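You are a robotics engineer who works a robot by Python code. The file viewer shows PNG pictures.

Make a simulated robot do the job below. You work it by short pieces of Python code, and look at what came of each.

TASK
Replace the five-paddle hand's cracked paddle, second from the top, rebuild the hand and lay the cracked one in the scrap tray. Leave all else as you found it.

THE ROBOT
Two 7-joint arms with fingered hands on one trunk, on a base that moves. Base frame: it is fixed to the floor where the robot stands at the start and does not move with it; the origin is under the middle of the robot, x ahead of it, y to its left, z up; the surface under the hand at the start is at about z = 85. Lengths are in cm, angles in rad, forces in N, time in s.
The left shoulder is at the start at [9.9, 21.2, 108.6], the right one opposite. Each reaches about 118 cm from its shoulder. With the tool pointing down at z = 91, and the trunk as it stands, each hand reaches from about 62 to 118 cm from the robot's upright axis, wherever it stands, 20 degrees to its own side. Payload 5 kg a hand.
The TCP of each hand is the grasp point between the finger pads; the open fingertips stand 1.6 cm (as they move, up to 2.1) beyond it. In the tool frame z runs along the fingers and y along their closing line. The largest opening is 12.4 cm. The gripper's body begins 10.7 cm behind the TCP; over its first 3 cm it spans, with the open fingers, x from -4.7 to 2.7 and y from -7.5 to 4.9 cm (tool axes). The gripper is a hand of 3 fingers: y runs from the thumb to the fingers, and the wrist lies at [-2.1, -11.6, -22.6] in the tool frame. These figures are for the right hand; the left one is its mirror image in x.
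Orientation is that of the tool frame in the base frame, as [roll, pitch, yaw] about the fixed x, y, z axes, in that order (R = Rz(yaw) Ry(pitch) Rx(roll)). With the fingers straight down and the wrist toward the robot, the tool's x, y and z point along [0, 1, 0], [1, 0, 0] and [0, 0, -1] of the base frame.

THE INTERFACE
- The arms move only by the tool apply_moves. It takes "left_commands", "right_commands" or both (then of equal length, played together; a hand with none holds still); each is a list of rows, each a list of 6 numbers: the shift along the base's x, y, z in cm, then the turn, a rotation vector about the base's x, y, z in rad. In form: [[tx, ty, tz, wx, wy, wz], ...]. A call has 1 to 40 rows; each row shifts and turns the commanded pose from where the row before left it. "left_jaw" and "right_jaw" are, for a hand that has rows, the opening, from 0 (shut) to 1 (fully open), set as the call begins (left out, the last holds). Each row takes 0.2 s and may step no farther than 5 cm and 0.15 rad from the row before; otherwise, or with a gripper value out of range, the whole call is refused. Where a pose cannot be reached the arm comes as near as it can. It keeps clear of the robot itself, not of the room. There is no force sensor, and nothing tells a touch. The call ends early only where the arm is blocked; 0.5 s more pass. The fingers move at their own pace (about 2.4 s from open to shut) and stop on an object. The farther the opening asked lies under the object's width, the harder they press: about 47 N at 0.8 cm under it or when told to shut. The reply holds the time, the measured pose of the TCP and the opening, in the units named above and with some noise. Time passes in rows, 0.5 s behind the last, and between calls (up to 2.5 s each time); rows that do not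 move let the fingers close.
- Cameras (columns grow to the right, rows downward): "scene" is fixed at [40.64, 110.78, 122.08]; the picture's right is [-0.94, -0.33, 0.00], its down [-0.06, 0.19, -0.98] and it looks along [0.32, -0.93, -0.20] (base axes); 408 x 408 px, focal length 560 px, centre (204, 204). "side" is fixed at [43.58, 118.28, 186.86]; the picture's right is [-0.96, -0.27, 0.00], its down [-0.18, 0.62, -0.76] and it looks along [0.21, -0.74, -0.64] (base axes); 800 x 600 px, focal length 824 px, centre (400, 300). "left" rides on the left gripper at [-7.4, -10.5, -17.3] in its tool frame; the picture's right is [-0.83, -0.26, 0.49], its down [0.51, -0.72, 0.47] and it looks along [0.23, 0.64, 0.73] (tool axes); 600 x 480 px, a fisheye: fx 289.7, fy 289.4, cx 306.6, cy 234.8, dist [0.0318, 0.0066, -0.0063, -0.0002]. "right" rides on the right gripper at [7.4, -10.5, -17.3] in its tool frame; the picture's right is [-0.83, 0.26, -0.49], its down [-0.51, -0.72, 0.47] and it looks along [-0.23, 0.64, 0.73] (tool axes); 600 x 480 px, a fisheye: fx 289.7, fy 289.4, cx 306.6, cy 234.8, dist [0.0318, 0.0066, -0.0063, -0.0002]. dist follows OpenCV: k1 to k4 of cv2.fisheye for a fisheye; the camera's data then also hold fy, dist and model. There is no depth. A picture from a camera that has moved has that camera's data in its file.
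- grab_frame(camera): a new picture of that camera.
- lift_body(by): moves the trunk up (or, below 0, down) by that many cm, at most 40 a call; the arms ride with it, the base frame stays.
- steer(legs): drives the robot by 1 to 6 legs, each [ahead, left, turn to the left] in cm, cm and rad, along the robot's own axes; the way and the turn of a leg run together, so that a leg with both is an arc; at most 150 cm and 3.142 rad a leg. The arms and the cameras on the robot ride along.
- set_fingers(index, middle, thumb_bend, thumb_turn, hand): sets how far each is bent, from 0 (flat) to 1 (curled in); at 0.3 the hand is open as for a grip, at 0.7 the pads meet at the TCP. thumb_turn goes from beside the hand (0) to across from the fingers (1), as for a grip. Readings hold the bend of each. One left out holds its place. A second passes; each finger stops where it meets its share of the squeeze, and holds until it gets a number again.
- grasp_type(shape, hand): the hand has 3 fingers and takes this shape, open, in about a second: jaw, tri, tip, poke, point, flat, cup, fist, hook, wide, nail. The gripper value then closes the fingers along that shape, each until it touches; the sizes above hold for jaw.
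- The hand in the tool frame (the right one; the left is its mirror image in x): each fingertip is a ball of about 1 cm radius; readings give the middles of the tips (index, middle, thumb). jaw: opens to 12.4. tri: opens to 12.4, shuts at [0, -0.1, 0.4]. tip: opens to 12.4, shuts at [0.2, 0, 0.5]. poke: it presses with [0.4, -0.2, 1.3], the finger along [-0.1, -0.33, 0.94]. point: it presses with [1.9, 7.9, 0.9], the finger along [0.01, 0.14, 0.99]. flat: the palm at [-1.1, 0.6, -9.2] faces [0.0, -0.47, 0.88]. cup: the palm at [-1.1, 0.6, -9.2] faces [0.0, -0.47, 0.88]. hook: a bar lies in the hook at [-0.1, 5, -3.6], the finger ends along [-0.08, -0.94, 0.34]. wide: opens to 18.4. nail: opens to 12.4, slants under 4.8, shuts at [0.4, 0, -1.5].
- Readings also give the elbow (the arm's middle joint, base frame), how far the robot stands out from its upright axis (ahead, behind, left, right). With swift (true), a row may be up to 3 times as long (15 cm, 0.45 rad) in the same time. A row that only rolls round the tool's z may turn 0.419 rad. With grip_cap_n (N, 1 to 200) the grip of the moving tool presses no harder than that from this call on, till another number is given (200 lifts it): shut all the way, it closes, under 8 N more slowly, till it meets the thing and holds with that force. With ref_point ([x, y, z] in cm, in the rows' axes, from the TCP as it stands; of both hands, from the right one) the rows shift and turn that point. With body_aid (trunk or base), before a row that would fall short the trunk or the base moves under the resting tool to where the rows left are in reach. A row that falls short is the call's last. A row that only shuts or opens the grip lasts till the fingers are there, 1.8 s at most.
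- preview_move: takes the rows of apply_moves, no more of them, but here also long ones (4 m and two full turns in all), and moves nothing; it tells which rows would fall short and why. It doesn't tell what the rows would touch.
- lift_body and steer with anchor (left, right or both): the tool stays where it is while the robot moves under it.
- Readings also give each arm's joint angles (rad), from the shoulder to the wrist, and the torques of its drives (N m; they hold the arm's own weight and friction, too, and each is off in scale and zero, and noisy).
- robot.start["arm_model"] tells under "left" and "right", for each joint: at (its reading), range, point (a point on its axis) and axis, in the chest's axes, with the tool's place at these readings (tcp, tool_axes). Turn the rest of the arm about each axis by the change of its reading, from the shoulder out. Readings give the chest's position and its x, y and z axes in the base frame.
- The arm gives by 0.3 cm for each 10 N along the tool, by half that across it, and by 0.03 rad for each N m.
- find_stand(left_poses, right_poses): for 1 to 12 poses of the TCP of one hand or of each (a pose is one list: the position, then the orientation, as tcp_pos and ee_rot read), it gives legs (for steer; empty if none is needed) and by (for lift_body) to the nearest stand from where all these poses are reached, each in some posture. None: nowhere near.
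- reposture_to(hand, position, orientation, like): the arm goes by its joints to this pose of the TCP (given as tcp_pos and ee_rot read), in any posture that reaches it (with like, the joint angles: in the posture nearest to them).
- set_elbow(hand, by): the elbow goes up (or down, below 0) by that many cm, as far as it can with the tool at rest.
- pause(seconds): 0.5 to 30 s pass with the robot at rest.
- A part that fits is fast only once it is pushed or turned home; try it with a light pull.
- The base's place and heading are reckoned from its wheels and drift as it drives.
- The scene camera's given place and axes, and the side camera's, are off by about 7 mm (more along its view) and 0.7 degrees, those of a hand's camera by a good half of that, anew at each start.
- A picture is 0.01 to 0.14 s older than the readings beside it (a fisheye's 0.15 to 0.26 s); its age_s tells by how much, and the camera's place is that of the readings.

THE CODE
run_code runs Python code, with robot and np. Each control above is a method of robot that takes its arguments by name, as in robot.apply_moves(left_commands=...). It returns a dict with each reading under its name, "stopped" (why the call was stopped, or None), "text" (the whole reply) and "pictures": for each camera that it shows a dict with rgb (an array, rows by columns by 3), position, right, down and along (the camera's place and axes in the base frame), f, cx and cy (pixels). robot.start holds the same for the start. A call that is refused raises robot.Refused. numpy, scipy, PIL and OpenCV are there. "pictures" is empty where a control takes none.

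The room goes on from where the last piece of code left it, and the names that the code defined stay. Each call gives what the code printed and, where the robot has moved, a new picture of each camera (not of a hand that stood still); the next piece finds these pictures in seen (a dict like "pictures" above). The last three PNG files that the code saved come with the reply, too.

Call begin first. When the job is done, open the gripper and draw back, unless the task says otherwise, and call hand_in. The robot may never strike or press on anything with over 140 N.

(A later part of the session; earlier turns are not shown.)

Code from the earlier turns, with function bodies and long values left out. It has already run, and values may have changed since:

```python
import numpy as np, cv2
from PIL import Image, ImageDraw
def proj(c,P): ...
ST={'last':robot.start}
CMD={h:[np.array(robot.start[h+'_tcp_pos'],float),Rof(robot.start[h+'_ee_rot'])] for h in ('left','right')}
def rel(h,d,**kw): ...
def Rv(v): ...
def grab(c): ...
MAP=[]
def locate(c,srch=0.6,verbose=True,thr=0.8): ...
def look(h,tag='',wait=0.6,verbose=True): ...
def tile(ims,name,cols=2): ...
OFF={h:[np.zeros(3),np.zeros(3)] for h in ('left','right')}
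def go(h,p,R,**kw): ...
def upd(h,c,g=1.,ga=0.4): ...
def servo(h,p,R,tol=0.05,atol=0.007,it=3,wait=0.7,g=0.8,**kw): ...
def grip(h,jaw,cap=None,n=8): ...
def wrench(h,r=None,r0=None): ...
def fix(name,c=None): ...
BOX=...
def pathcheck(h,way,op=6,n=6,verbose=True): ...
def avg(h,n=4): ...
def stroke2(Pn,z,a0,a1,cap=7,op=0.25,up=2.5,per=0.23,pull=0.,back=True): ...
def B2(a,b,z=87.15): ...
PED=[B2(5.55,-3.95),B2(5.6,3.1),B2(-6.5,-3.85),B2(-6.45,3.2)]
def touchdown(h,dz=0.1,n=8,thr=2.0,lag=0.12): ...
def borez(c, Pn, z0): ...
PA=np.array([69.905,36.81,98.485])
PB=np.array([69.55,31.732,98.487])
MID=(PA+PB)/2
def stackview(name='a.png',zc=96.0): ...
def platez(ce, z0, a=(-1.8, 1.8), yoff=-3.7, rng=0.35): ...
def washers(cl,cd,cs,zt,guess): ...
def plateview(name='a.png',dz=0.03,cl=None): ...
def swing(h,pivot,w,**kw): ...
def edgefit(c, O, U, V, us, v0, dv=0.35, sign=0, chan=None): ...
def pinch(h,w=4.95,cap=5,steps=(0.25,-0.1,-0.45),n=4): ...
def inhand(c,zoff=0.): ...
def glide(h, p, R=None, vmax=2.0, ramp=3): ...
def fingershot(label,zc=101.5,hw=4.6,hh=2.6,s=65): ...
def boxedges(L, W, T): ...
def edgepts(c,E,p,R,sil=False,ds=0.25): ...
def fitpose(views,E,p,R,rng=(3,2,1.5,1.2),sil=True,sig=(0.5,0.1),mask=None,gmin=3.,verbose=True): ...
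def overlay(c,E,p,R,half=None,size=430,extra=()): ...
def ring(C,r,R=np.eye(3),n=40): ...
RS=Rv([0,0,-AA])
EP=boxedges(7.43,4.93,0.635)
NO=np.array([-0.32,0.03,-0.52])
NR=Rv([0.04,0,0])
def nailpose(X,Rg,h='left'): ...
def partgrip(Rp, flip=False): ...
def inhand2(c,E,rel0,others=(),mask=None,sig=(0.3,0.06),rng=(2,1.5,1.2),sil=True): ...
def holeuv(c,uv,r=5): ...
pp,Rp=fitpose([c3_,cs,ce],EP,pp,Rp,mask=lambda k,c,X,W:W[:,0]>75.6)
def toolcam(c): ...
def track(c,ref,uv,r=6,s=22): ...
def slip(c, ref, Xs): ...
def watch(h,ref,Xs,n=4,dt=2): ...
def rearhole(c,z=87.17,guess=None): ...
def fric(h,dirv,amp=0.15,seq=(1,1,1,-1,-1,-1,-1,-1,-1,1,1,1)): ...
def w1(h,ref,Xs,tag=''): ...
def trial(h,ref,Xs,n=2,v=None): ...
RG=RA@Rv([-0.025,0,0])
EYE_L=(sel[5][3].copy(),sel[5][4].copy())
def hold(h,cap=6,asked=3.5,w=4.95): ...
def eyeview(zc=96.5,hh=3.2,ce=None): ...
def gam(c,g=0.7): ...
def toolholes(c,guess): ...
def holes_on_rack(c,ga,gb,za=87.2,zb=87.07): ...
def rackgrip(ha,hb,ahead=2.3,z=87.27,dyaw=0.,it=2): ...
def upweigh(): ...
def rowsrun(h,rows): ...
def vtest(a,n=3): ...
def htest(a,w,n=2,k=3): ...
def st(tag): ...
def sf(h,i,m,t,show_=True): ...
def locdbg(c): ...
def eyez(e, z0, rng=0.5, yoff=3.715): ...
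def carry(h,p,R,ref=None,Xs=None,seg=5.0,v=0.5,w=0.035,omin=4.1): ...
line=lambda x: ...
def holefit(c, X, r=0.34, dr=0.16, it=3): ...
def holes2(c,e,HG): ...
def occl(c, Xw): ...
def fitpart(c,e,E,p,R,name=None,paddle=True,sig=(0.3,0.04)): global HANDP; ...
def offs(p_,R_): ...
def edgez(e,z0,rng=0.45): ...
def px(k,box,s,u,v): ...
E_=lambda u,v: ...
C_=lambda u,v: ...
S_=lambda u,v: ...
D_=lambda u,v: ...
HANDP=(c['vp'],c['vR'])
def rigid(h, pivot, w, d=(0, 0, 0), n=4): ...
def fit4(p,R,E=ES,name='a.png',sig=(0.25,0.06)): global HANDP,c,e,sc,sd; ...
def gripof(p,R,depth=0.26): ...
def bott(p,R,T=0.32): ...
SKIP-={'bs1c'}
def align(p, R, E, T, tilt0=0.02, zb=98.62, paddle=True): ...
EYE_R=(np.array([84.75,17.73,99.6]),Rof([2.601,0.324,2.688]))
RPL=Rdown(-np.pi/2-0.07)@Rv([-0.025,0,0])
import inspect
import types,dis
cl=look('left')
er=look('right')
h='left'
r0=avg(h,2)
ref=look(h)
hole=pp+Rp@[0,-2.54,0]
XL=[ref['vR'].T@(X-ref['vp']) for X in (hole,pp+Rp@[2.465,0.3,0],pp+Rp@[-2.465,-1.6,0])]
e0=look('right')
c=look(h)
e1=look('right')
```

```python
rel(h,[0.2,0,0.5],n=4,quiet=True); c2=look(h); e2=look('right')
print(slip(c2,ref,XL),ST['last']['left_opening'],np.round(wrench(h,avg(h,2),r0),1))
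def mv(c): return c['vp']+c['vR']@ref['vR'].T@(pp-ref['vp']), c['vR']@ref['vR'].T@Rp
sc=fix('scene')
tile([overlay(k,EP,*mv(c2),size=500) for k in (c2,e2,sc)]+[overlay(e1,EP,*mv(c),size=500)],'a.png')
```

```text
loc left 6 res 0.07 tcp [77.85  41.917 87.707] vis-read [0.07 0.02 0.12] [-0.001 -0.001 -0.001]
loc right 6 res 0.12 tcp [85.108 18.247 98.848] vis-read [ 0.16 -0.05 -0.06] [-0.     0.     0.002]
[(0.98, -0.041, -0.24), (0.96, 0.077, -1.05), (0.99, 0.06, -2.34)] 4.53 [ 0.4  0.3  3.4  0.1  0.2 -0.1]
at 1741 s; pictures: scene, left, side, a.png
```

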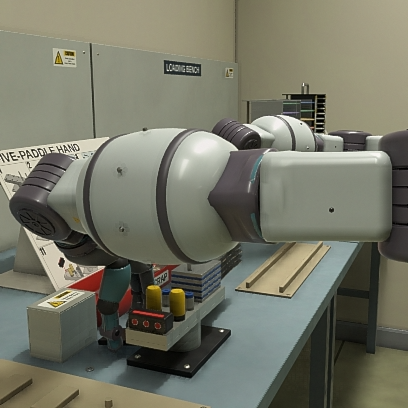

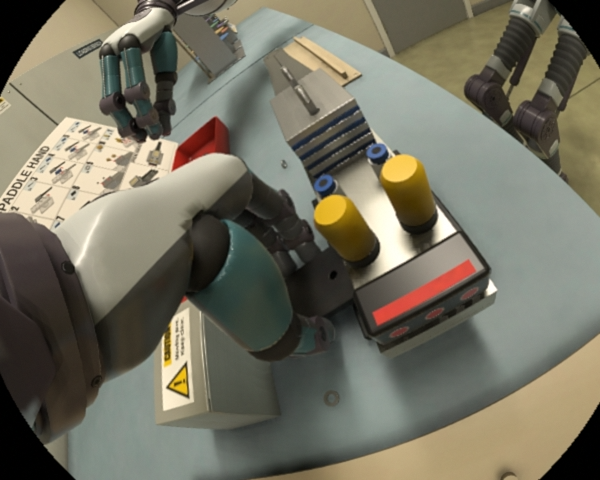

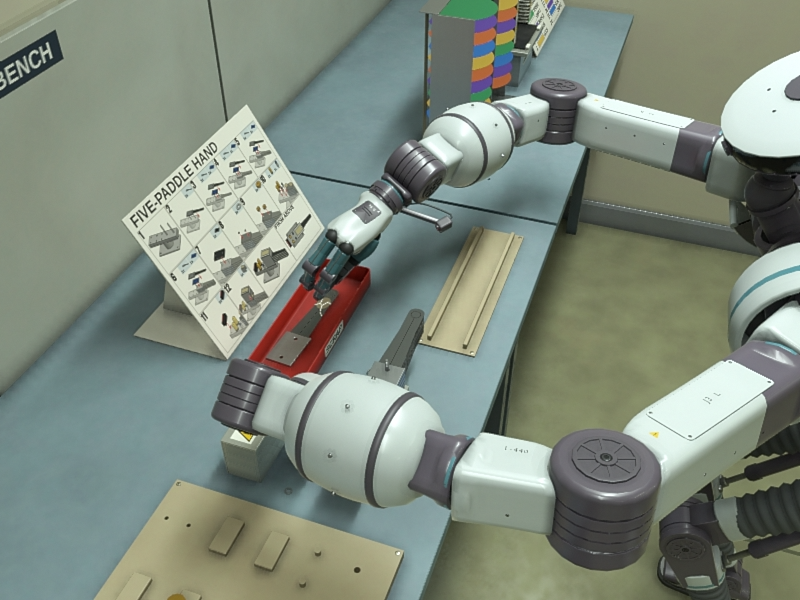

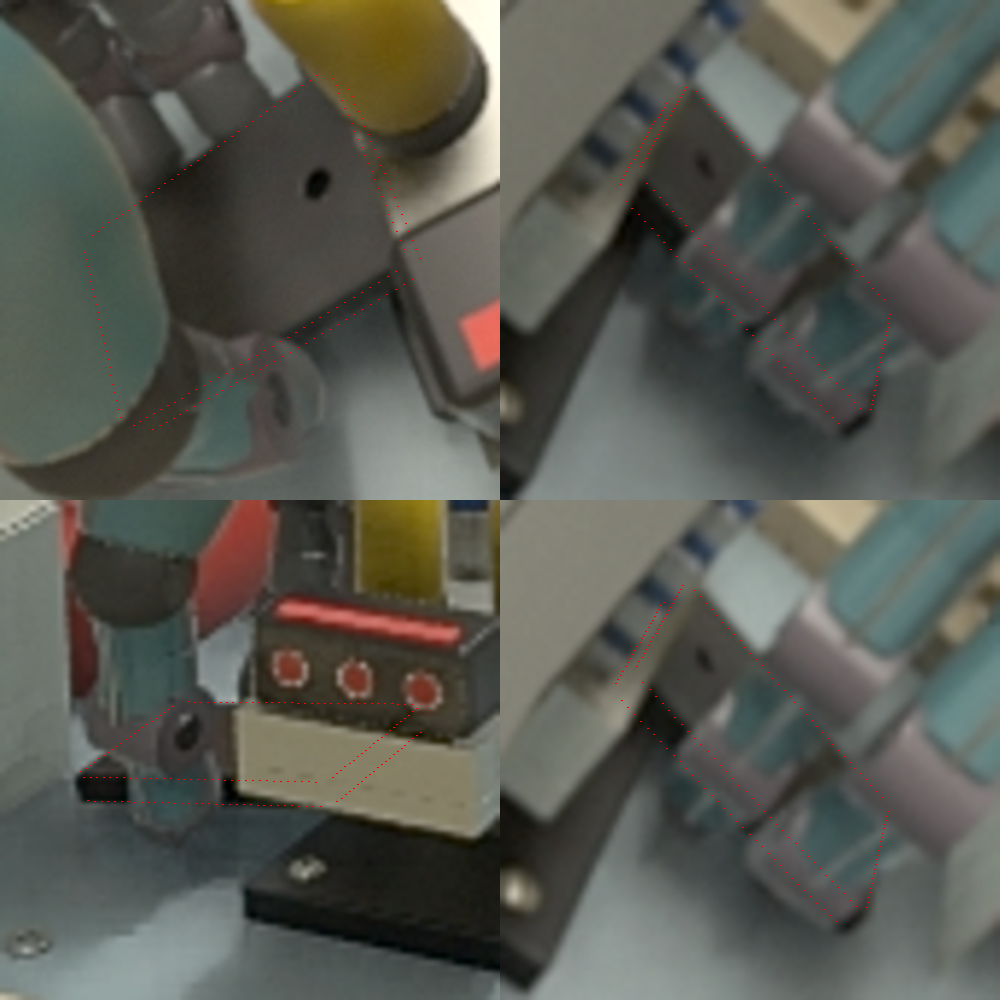

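```python
upd(h,c2,1.0,1.0)
ref2=c2; XL2=XL[:2]
carry(h,[78.9,42.3,87.9],RPL,ref2,XL2,v=0.3)
carry(h,[79.3,51.5,88.5],RPL,ref2,XL2,v=0.45,seg=3.5)
c=look(h); sc=fix('scene'); sd=fix('side'); print(slip(c,ref2,XL2))
tile([overlay(k,EP,*mv(c),size=450) for k in (c,sc,sd)],'a.png',3)
print(pathcheck(h,[(np.array([78.6,56,89.4]),Rv([0,0,0.5])@RPL),(np.array([77.7,60.7,89.3]),RG)]))
```

```text
carry 1741.8 [78.98, 42.37, 87.66] 4.46 [(0.98, 0.016, -0.05), (0.99, -0.027, 0.88)]
  carry 1743.5 [79.11, 45.45, 88.1] 4.45 [(0.94, -0.005, 0.62), (0.99, 0.002, 0.35)]
  carry 1745.4 [79.11, 48.54, 88.13] 4.41 [(0.91, -0.022, 0.24), (0.99, 0.008, 0.33)]
  carry 1747.1 [79.4, 51.59, 88.37] 4.41 [(0.94, -0.01, 0.33), (0.99, 0.015, 0.27)]
loc left 15 res 0.09 tcp [79.441 51.577 88.464] vis-read [ 0.05 -0.01  0.11] [ 0.001 -0.001  0.   ]
[(0.95, -0.006, 0.34), (0.99, 0.017, 0.27)]
  leg box -0.5 other 24.8 ik 0.00 [-0.67  1.97  1.22  1.18  2.34 -1.27 -1.27]
  leg box 0.3 other 28.3 ik 0.00 [-0.48  1.76  1.08  1.57  1.57 -0.87  0.13]
[[-0.474 24.84   0.   ]
 [ 0.3   28.34   0.   ]]
at 1748 s; pictures: scene, left, side, a.png
```

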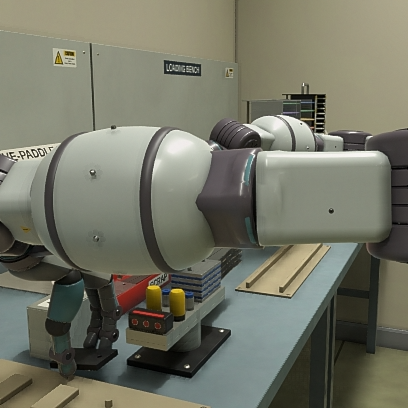

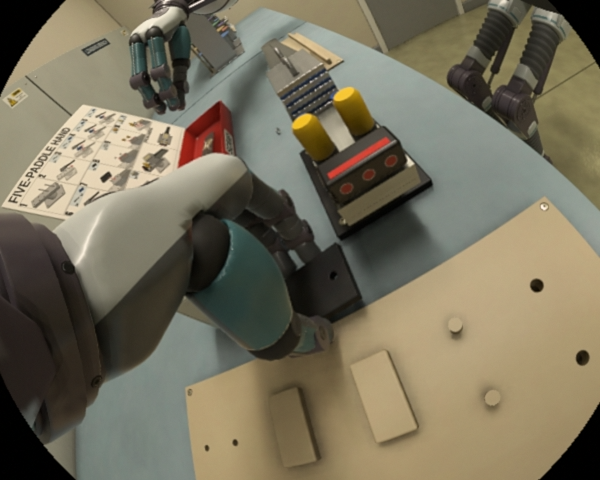

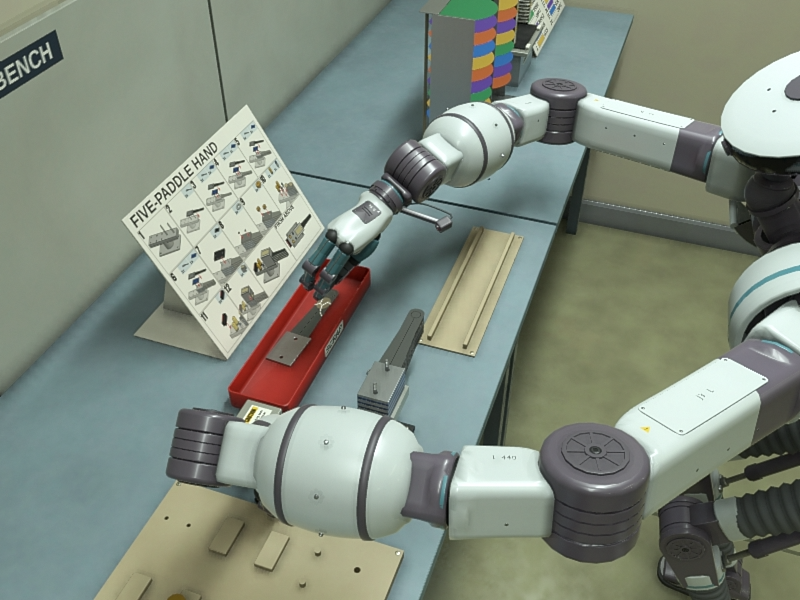

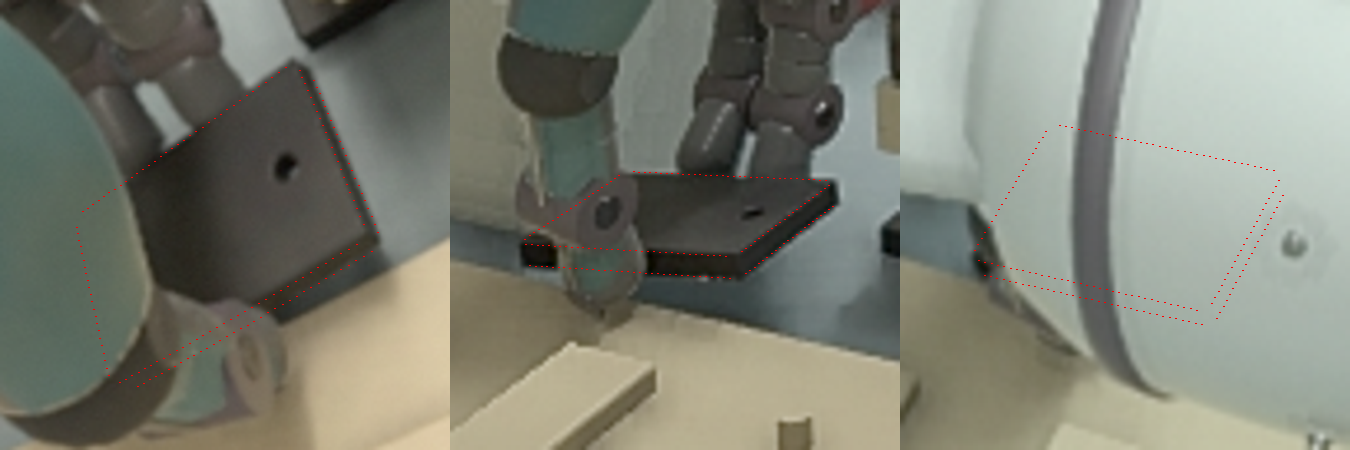

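```python
upd(h,c,1.0,1.0)
pt=ref['vR'].T@(pp-ref['vp']); Rt=ref['vR'].T@Rp
def handfor(P_,R_): Rh=R_@Rt.T; return np.asarray(P_)-Rh@pt,Rh
carry(h,[79.3,52.5,89.1],RPL,ref2,XL2,v=0.4)
p1,R1_=handfor([78.4,57,88.7],Rv([0,0,-0.9])@RS); carry(h,p1,R1_,ref2,XL2,v=0.45,seg=3.5,w=0.04,omin=3.8)
p1,R1_=handfor([77.71,60.71,88.6],RS); carry(h,p1,R1_,ref2,XL2,v=0.45,seg=3.5,w=0.04,omin=3.8)
c=look(h); sc=fix('scene'); sd=fix('side'); print(slip(c,ref2,XL2))
tile([overlay(k,EP,*mv(c),size=450) for k in (c,sc,sd)],'a.png',3)
```

```text
carry 1748.8 [79.18, 52.48, 89.05] 4.49 [(0.91, -0.116, -0.43), (0.99, 0.004, 0.19)]
  carry 1750.3 [78.89, 54.14, 89.23] 4.59 [(0.86, -0.122, -0.34), (0.99, 0.003, 0.18)]
  carry 1752.0 [78.5, 55.53, 89.13] 4.52 [(0.76, -0.097, 1.23), (0.98, 0.027, 0.39)]
  carry 1753.5 [78.25, 57.04, 89.08] 4.63 [(0.95, -0.066, 0.25), (0.99, -0.005, 0.26)]
  carry 1755.5 [78.07, 58.1, 89.27] 4.57 [(0.96, -0.063, 0.38), (0.96, -0.046, 1.06)]
  carry 1757.4 [77.77, 59.46, 89.26] 4.57 [(0.96, 0.037, 0.37), (-1.0, 0.0, 0.0)]
  carry 1759.4 [77.65, 60.54, 89.25] 4.57 [(0.95, 0.037, 0.42), (0.97, -0.032, 0.56)]
loc left 4 res 0.10 tcp [77.612 60.578 89.222] vis-read [-0.04  0.03 -0.02] [0.    0.    0.002]
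[(0.95, 0.037, 0.48), (0.97, -0.038, 0.72)]
at 1760 s; pictures: scene, left, side, a.png
```

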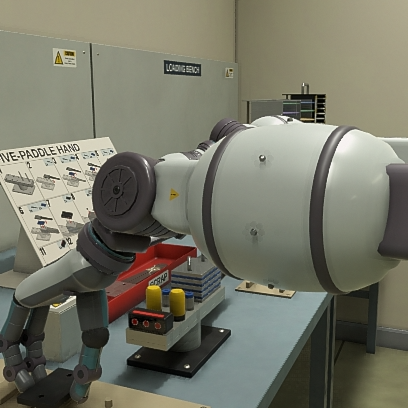

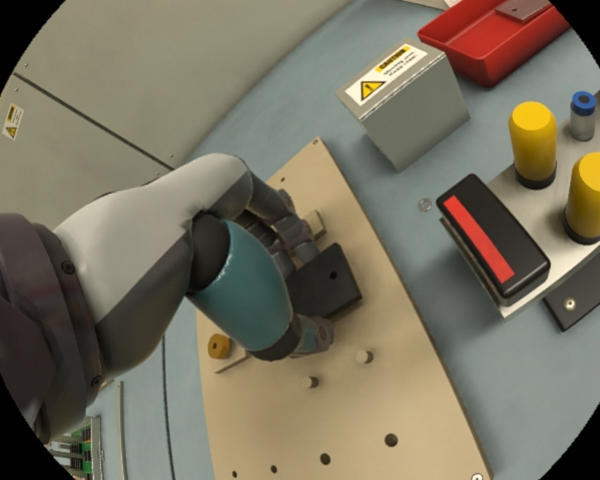

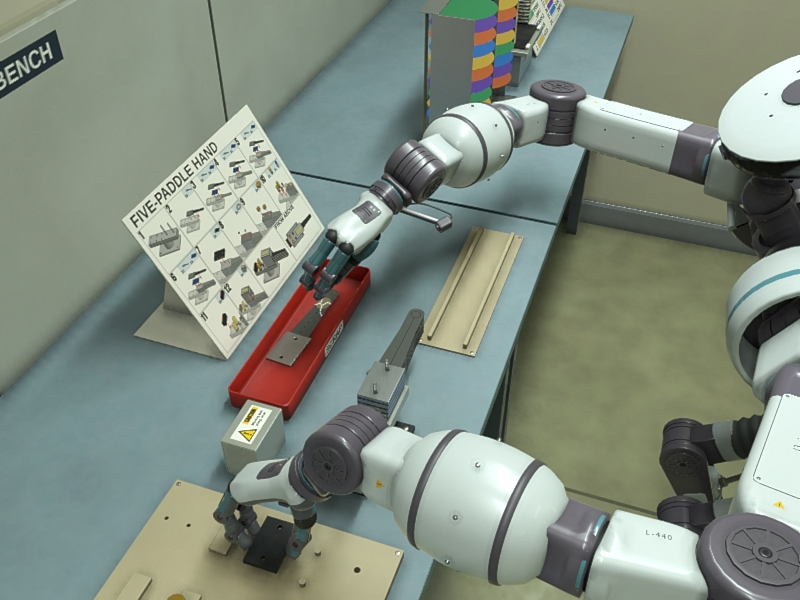

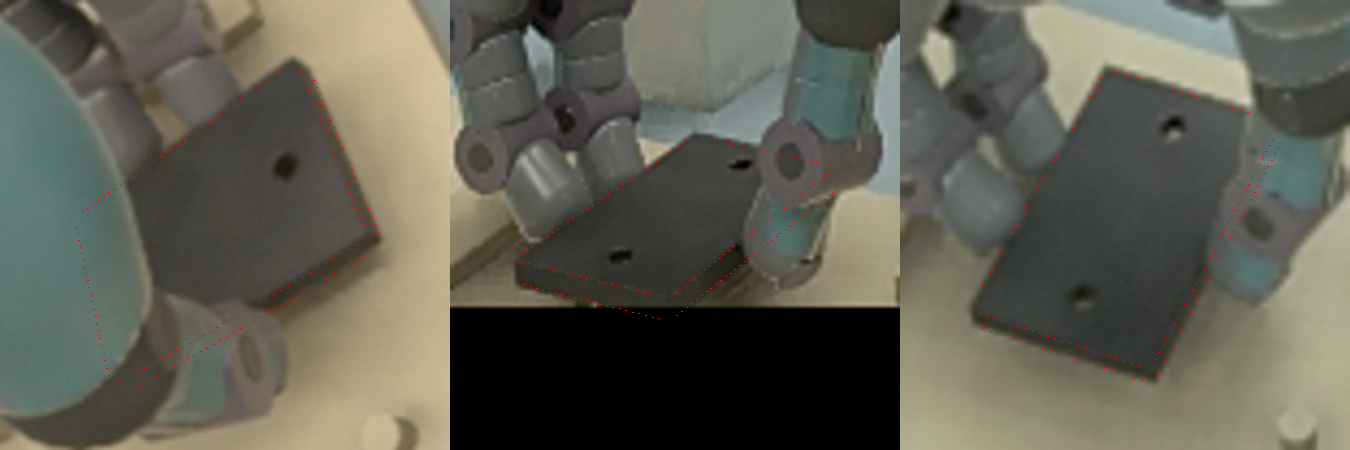

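```python
p_,R_=fitpose([c,sc,sd],EP,*mv(c),sig=(0.2,0.05))
upd(h,c,1.0,0.5); r0=avg(h,2)
rel(h,[77.71-p_[0],60.71-p_[1],-(p_[2]-88.1)],n=4,quiet=True)
for k in range(4):
    c=look(h,verbose=False); sd=fix('side'); sc=fix('scene'); p_,R_=fitpose([c,sc,sd],EP,*mv(c),sig=(0.2,0.05)); F=wrench(h,ST['last'],r0)
    s=slip(c,ref2,XL2); print(np.round(c['vp'],2),np.round(F[:3],1),s,ST['last']['left_opening'])
    if p_[2]<87.99 or F[2]<-3: break
    rel(h,[0,0,-0.1],quiet=True)
tile([overlay(k,EP,p_,R_,size=450) for k in (c,sc,sd)],'a.png',3)
```

```text
fit [77.613 60.554 88.682] rot [-0.019 -0.01  -0.067] [(56, 0.21), (71, 0.47), (83, 0.14)]
fit [77.702 60.7   88.123] rot [-0.008 -0.016 -0.066] [(56, 0.21), (63, 0.49), (86, 0.16)]
[77.7  60.72 88.66] [-2.4 -0.1 -0.3] [(0.92, -0.003, 0.59), (-1.0, 0.0, 0.0)] 4.57
fit [77.611 60.668 88.108] rot [-0.01  -0.022 -0.07 ] [(58, 0.18), (61, 0.38), (82, 0.15)]
[77.61 60.69 88.6 ] [-0.8  0.5 -3. ] [(0.89, -0.058, 0.64), (-1.0, 0.0, 0.0)] 4.58
fit [77.641 60.699 88.107] rot [-0.006 -0.023 -0.089] [(58, 0.18), (60, 0.45), (85, 0.14)]
[77.59 60.67 88.59] [ 0.1  0.7 -2.9] [(0.7, -0.143, 1.56), (-1.0, 0.0, 0.0)] 4.59
fit [77.656 60.706 88.106] rot [-0.008 -0.027 -0.091] [(55, 0.2), (63, 0.5), (79, 0.14)]
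[77.64 60.67 88.57] [-1.2 -0.  -4.4] [(0.72, -0.104, 2.05), (-1.0, 0.0, 0.0)] 4.53
at 1766 s; pictures: scene, left, side, a.png
```

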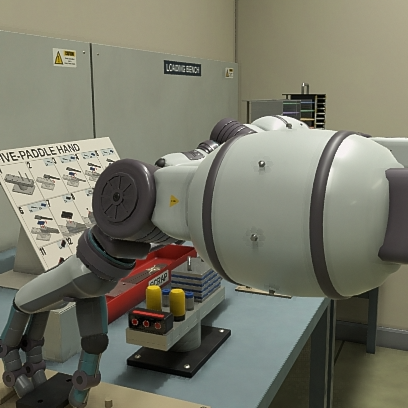

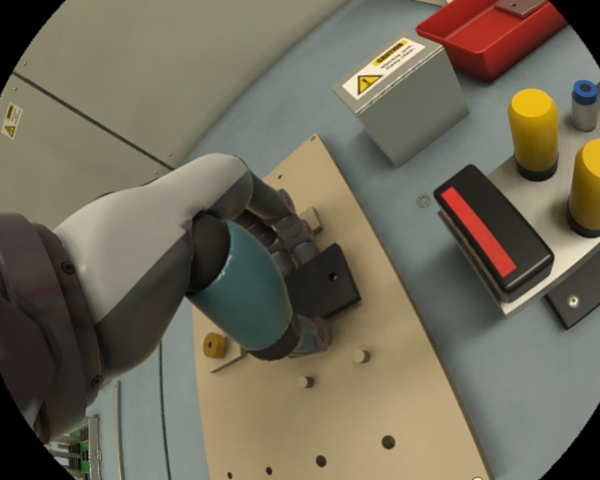

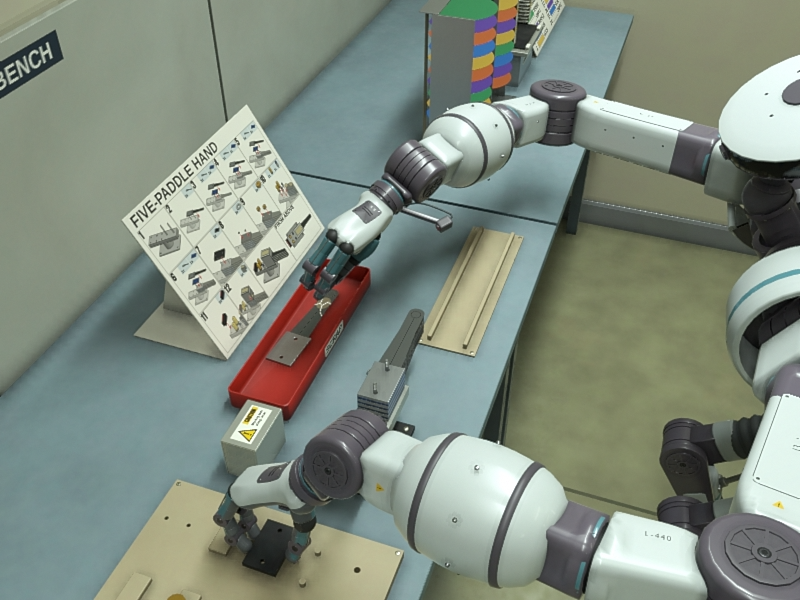

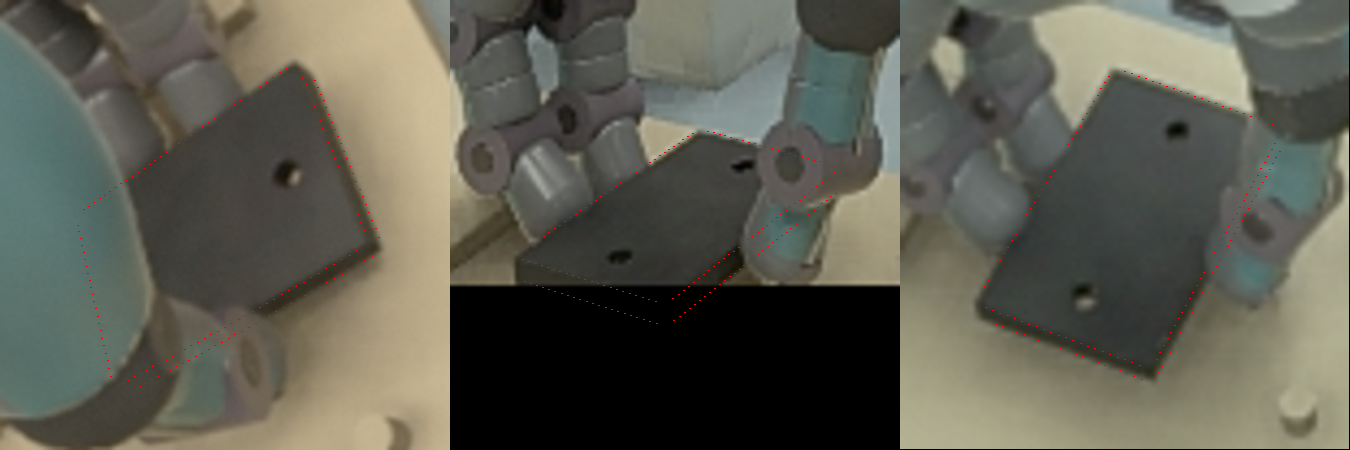

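```python
rel(h,[0,0,0.1],quiet=True)
grip(h,5.0/12.4,8,n=4); grip(h,6.0/12.4,200,n=4)
c=look(h); upd(h,c,1.0,0.5)
c=servo(h,[77.66,60.7,89.2],RG,step=0.5,astep=0.04,tol=0.08)
sd=fix('side'); sc=fix('scene'); p_,R_=fitpose([c,sc,sd],EP,np.array([77.66,60.7,88.1]),RS,sig=(0.3,0.03))
tile([overlay(k,EP,p_,R_,size=450) for k in (c,sc,sd)],'a.png',3)
```

```text
grip left open 4.96 tips [[-1.23, 3.37, 0.55], [1.2, 3.45, 0.41], [0.11, -3.69, 0.36]] bend [0.54, 0.54, 0.54, 1.0] pos [77.63, 60.72, 88.4]
grip left open 5.89 tips [[-1.25, 3.94, 0.48], [1.21, 3.97, 0.62], [-0.03, -4.09, 0.4]] bend [0.51, 0.51, 0.51, 1.0] pos [77.64, 60.72, 88.4]
loc left 4 res 0.21 tcp [77.639 60.684 88.458] vis-read [-0.   -0.04  0.06] [ 0.001 -0.001  0.001]
 servo left n 3 err [0.025 0.058 0.048] [ 0.003  0.005 -0.001] read-vis [-0.12 -0.03  0.04]
fit [77.638 60.71  88.093] rot [-0.007 -0.026 -0.083] [(58, 0.31), (61, 0.28), (78, 0.08)]
at 1772 s; pictures: scene, left, side, a.png
```

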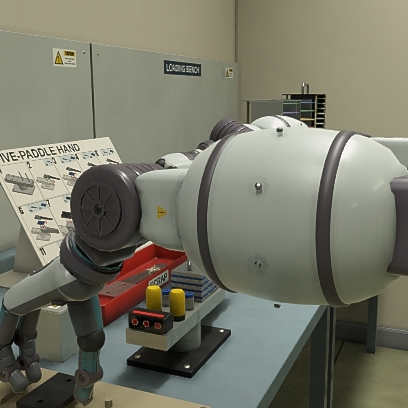

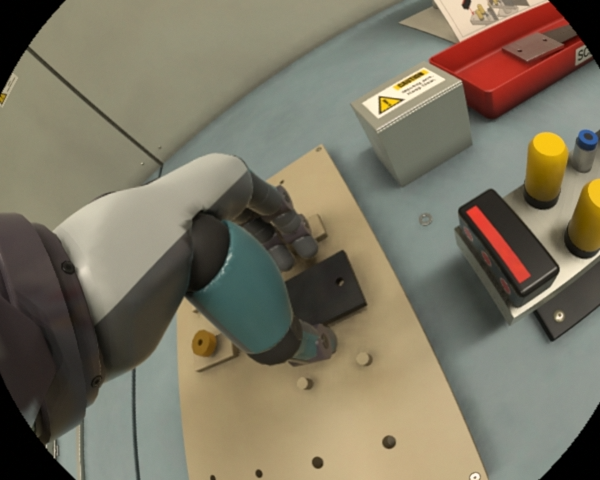

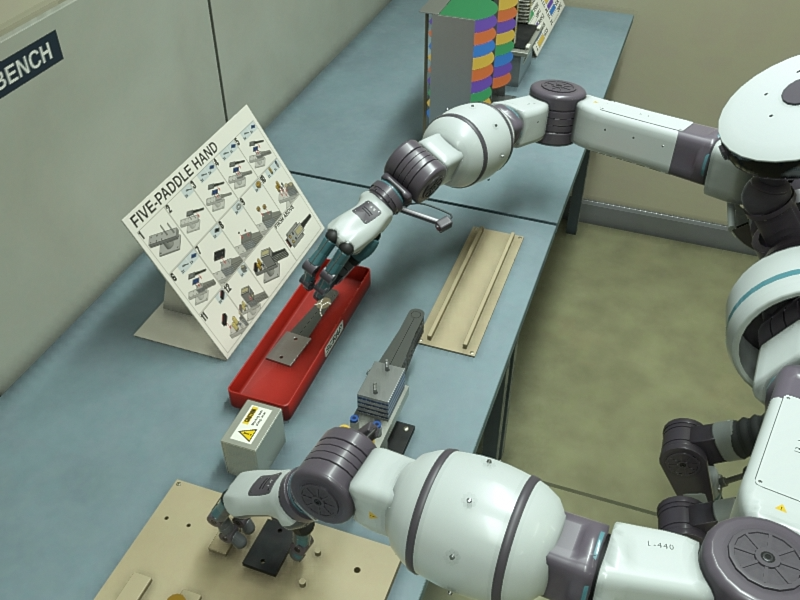

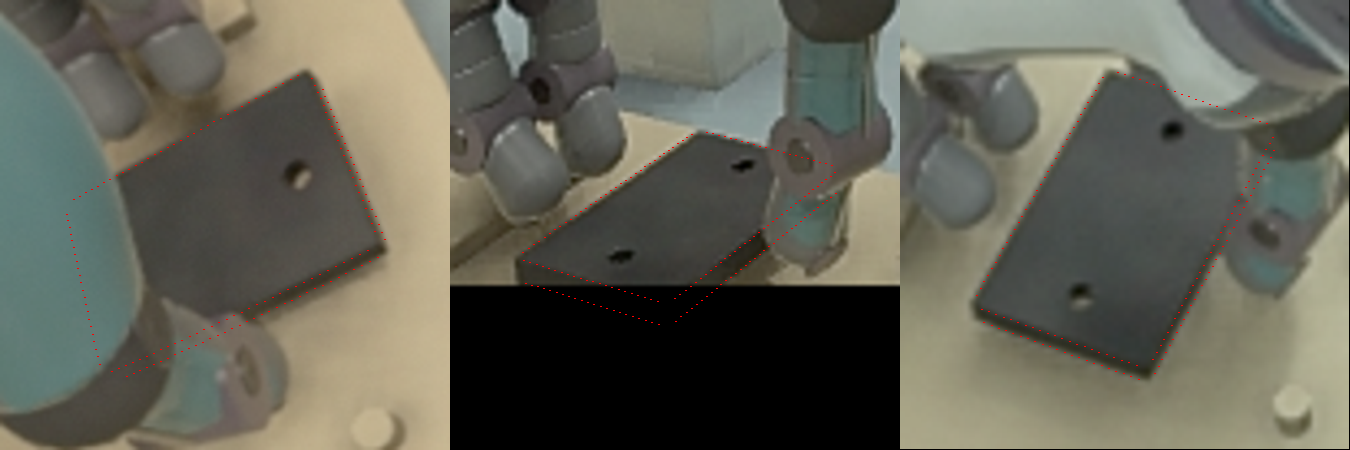

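```python
RGp=Rv([0,0,-0.012])@RG
upd(h,c,1.0,0.5)
c=servo(h,[77.64,60.71,88.45],RGp,step=0.4,tol=0.05); r0=avg(h,2)
upd(h,c,1.0,0.3); go(h,[77.64,60.71,88.27],RGp,quiet=True); c=look(h); print(np.round(wrench(h,ST['last'],r0),1))
hold(h,cap=8)
ref=look(h); sd=fix('side'); sc=fix('scene'); pp,Rp=fitpose([ref,sc,sd],EP,p_,R_,sig=(0.2,0.03))
XL=[ref['vR'].T@(X-ref['vp']) for X in (pp+Rp@[0,-2.54,0],pp+Rp@[2.465,-3.715,0],pp+Rp@[-2.465,-3.715,0])]
print([proj(toolcam(ref),X) for X in XL])
rel(h,[0,0,0.8],n=5,quiet=True); c=look(h); print(slip(c,ref,XL),ST['last']['left_opening'],np.round(wrench(h,avg(h,2),r0),1))
sd=fix('side'); sc=fix('scene'); p_,R_=fitpose([c,sc,sd],EP,*mv(c),sig=(0.2,0.03))
tile([overlay(k,EP,p_,R_,size=450) for k in (c,sc,sd)],'a.png',3)
```

```text
servo left n 3 err [-0.004 -0.023 -0.039] [0.003 0.006 0.003] read-vis [-0.11  0.03 -0.12]
loc left 3 res 0.08 tcp [77.622 60.687 88.239] vis-read [ 0.06 -0.06  0.01] [ 0.001  0.001 -0.001]
[-1.1 -0.4 -2.7  0.  -0.1  0. ]
pinch 4.61 [[-1.22, 3.19, 0.49], [1.13, 3.31, 0.51], [-0.04, -3.32, 0.4]] [77.53, 60.63, 88.33]
grip left open 4.6 tips [[-1.22, 3.19, 0.49], [1.11, 3.21, 0.48], [-0.02, -3.44, 0.31]] bend [0.56, 0.55, 0.55, 1.0] pos [77.57, 60.74, 88.28]
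loc left 4 res 0.08 tcp [77.596 60.734 88.298] vis-read [ 0.02 -0.01  0.02] [ 0.    -0.002  0.001]
fit [77.594 60.718 88.101] rot [-0.005 -0.036 -0.084] [(52, 0.12), (58, 0.39), (71, 0.17)]
[array([333.635, 276.522]), array([336.743, 243.713]), array([359.22 , 297.574])]
loc left 3 res 0.12 tcp [77.645 60.665 89.049] vis-read [-0.02 -0.06  0.07] [ 0.    -0.001 -0.001]
[(0.8, 0.094, -0.02), (1.0, -0.026, -0.02), (0.99, -0.05, 0.02)] 4.6 [ 1.  -0.2  0.7  0.1  0.2 -0. ]
fit [77.657 60.655 88.813] rot [-0.024 -0.045 -0.087] [(54, 0.17), (73, 0.39), (76, 0.2)]
at 1784 s; pictures: scene, left, side, a.png
```

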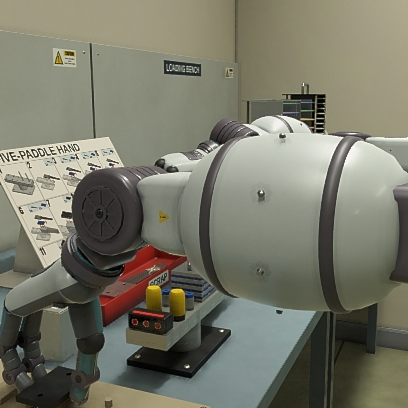

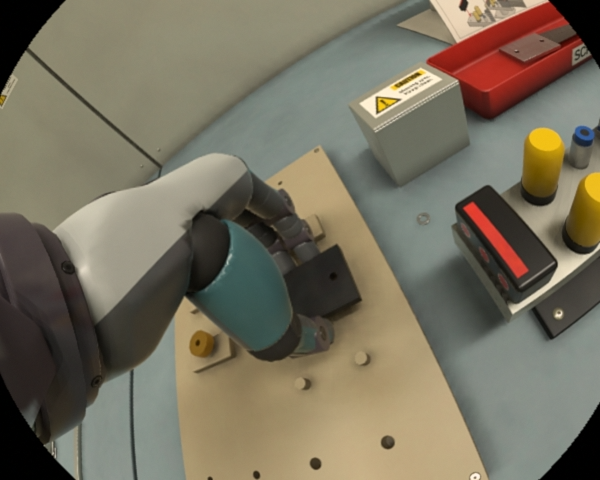

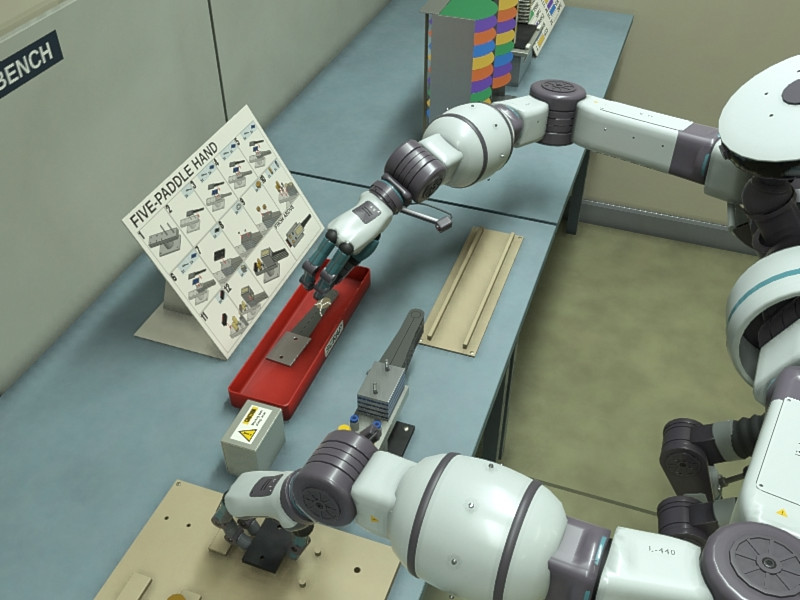

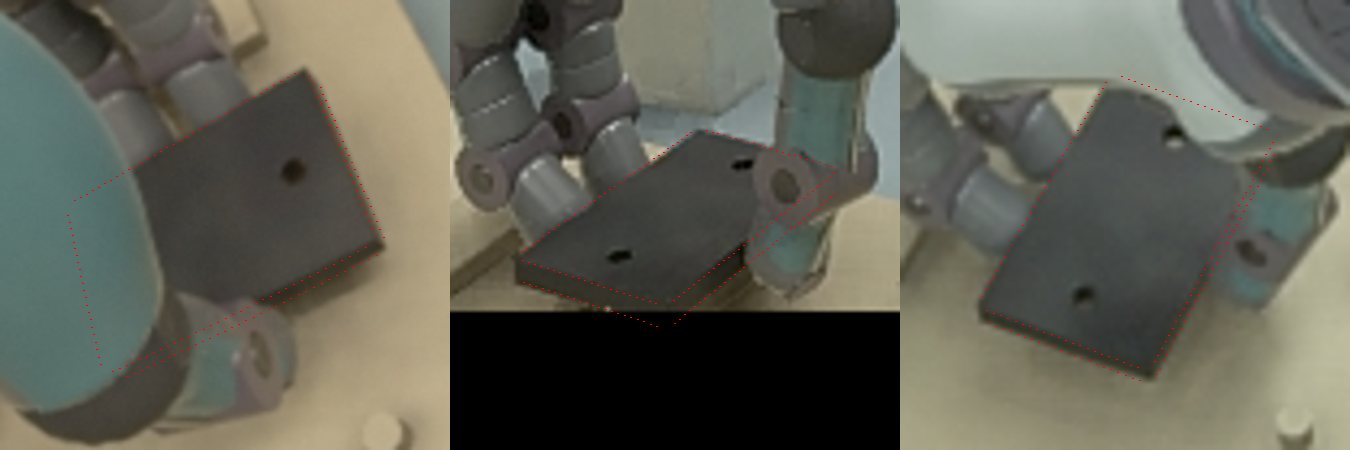

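```python
upd(h,c,1.0,0.5); ref2=c; XL2=XL[1:]
way=[(np.array([76.5,56.5,93.5]),RGp),(np.array([73.0,49.0,100.0]),RG),(np.array([70.2,41.0,100.9]),RG),(MID+[0,0,100.7],RG)]
res=pathcheck(h,way)
if res[:,1].min()>3 and res[:,2].max()<0.05:
    for p1,R1_ in way[:3]: carry(h,p1,R1_,ref2,XL2,v=0.5,seg=5)
    c=look(h); upd(h,c,1.0,0.5)
    carry(h,*way[3],ref2,XL2,v=0.5,seg=4)
c=look(h); e=look('right'); sd=fix('side'); sc=fix('scene')
tile([overlay(k,EP,*mv(c),size=500) for k in (c,e,sc,sd)],'a.png',2)
```

```text
leg box 0.7 other 28.3 ik 0.00 [-0.39  1.75  1.1   1.67  1.53 -0.97  0.22]
  leg box -1.0 other 25.0 ik 0.00 [-0.29  1.75  1.15  1.85  1.48 -1.12  0.42]
  leg box 0.3 other 17.9 ik 0.00 [-0.27  1.78  1.16  2.01  1.42 -1.17  0.62]
  leg box 0.8 other 11.9 ik 0.00 [-0.28  1.87  1.16  2.09  1.38 -1.18  0.79]
  carry 1785.8 [77.1, 58.63, 91.26] 4.6 [(1.0, 0.02, 0.02), (1.0, -0.018, -0.19)]
  carry 1787.6 [76.47, 56.59, 93.66] 4.5 [(0.81, 0.21, -0.61), (0.9, -0.098, -1.29)]
  carry 1789.5 [75.25, 54.08, 95.65] 4.53 [(0.97, 0.017, 0.4), (0.98, -0.065, -0.63)]
  carry 1791.5 [74.1, 51.51, 97.83] 4.53 [(0.96, 0.004, -0.62), (0.88, -2.276, -8.32)]
  carry 1793.5 [72.89, 49.13, 99.94] 4.53 [(0.99, 0.035, 0.09), (0.93, -0.079, -0.07)]
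  carry 1795.7 [71.47, 45.08, 100.41] 4.53 [(0.98, 0.036, 0.06), (0.98, -0.005, -0.5)]
  carry 1797.9 [69.99, 41.21, 100.98] 4.56 [(0.98, 0.031, 0.2), (0.91, 0.356, -5.13)]
loc left 15 res 0.10 tcp [ 70.09   41.143 100.94 ] vis-read [ 0.1  -0.09 -0.03] [-0.001  0.    -0.   ]
  carry 1800.3 [69.69, 37.77, 100.77] 4.56 [(0.85, 0.233, 0.92), (0.98, 0.081, -0.45)]
  carry 1802.0 [69.68, 34.28, 100.56] 4.56 [(0.78, 0.301, 0.82), (0.97, 0.089, -0.75)]
loc left 16 res 0.11 tcp [ 69.606  34.322 100.63 ] vis-read [-0.07  0.02  0.07] [-0.001 -0.    -0.   ]
loc right 6 res 0.12 tcp [85.111 18.254 98.835] vis-read [ 0.16 -0.05 -0.07] [0.    0.001 0.002]
at 1803 s; pictures: scene, left, side, a.png
```

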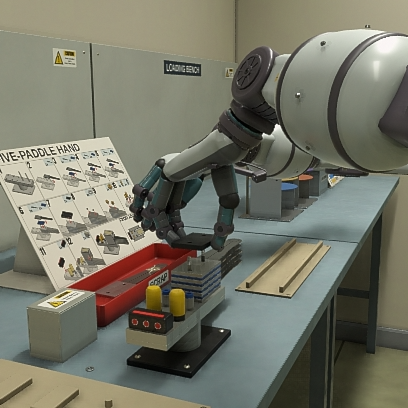

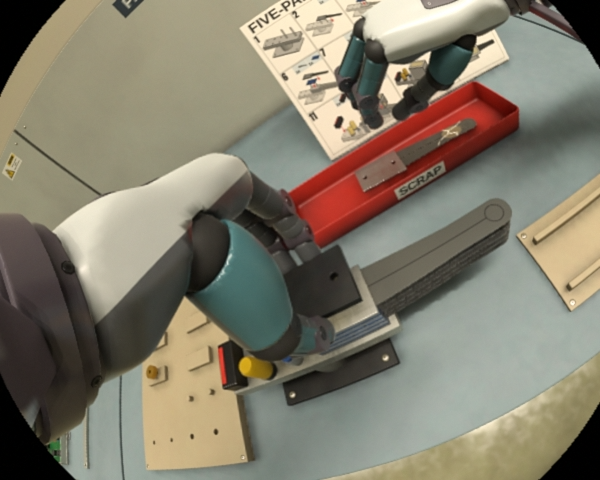

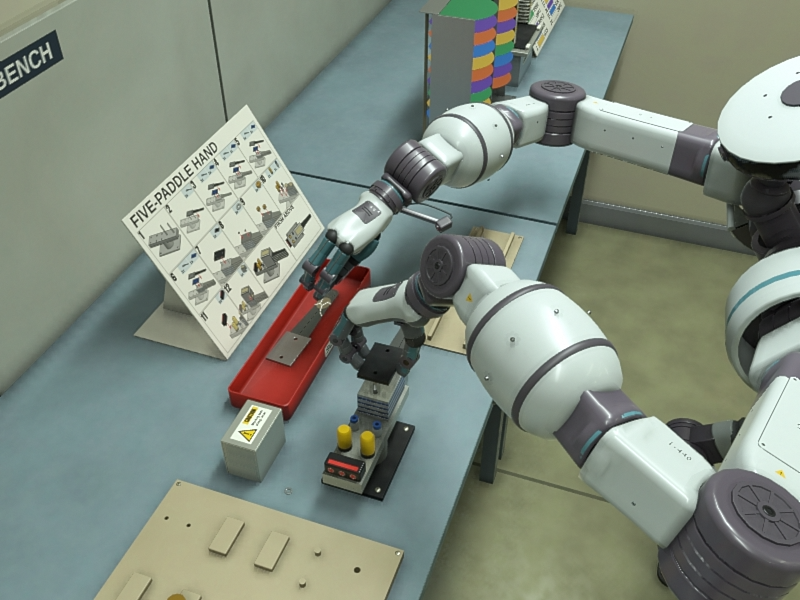

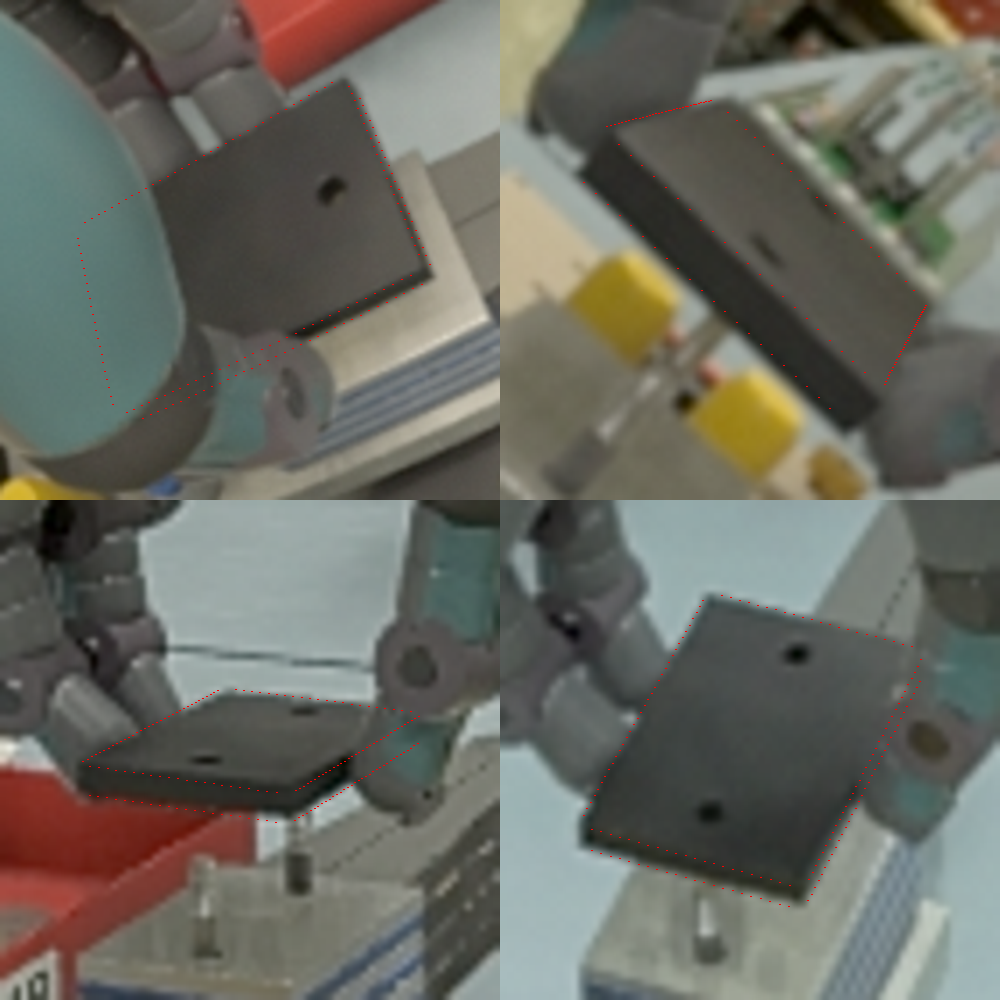

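```python
def occlL(c,Xw):
    S=np.array([[1.2,3.3,.5,1.25],[-1.2,3.3,.5,1.25],[0,-3.4,.3,1.35],[0,-3.8,-1.9,1.3],[0,-4,-4,1.4],[0,-4.2,-6,2.0],[0,-3.8,-8,2.3],[0,-3.2,-10,2.5],[1.2,5,-.6,1.1],[-1.2,5,-.6,1.1]])
    W=HANDP[0]+S[:,:3]@HANDP[1].T; o=c['position']; D=Xw-o; L=np.linalg.norm(D,axis=1); D=D/L[:,None]
    t=np.clip(D@(W-o).T,0,L[:,None]); d=np.linalg.norm(o+t[...,None]*D[:,None,:]-W[None],axis=2)
    return (d>S[:,3]).all(1)
def pinpts(z0=96.4):
    return [np.vstack([ring([P_[0],P_[1],z],0.25,n=12) for z in (z0,98.42)]) for P_ in (PA,PB)]
def fitL(p,R,name='a.png',sig=(0.25,0.06),use=(0,1,2,3)):
    global HANDP,c,e,sc,sd
    c=look('left',verbose=False); e=dict(eR2,rgb=grab('right')['rgb']); e.pop('g',None); e=locate(e,verbose=False); sc=fix('scene'); sd=fix('side'); HANDP=(c['vp'],c['vR'])
    V_=[c,e,sc,sd]
    p,R=fitpose([V_[i] for i in use],EP,p,R,rng=(3,2,1.5,1.2),sil=True,sig=sig,mask=lambda k,cc,X,Xw: occlL(cc,Xw),verbose=True)
    print('hole bottoms',np.round(bott(p,R,0.635),2).tolist(),'slopes',np.round(R[2,:2],3),'hand',np.round(c['vp'],2),'open',ST['last']['left_opening'],'F',np.round(wrench('left',ST['last'],r0)[:3],1))
    if name: tile([overlay(k,EP,p,R,size=600,half=hf,extra=pinpts()+[ring(p+R@[0,s*2.54,0],0.33,R,16) for s in (1,-1)]) for k,hf in zip(V_,(60,60,42,36))],name,2)
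    return p,R
eR2=e; r0=avg('left',2)
p_,R_=fitL(*mv(c))
```

```text
fit [ 69.668  34.259 100.434] rot [ 0.019 -0.023 -0.044] [(35, 0.1), (37, 0.38), (51, 0.25), (54, 0.16)]
hole bottoms [[-0.11, -0.01, 99.85], [0.02, 0.0, 99.75]] slopes [0.023 0.019] hand [ 69.6   34.32 100.63] open 4.64 F [-0.1  0.4  0. ]
at 1805 s; pictures: scene, side, a.png
```

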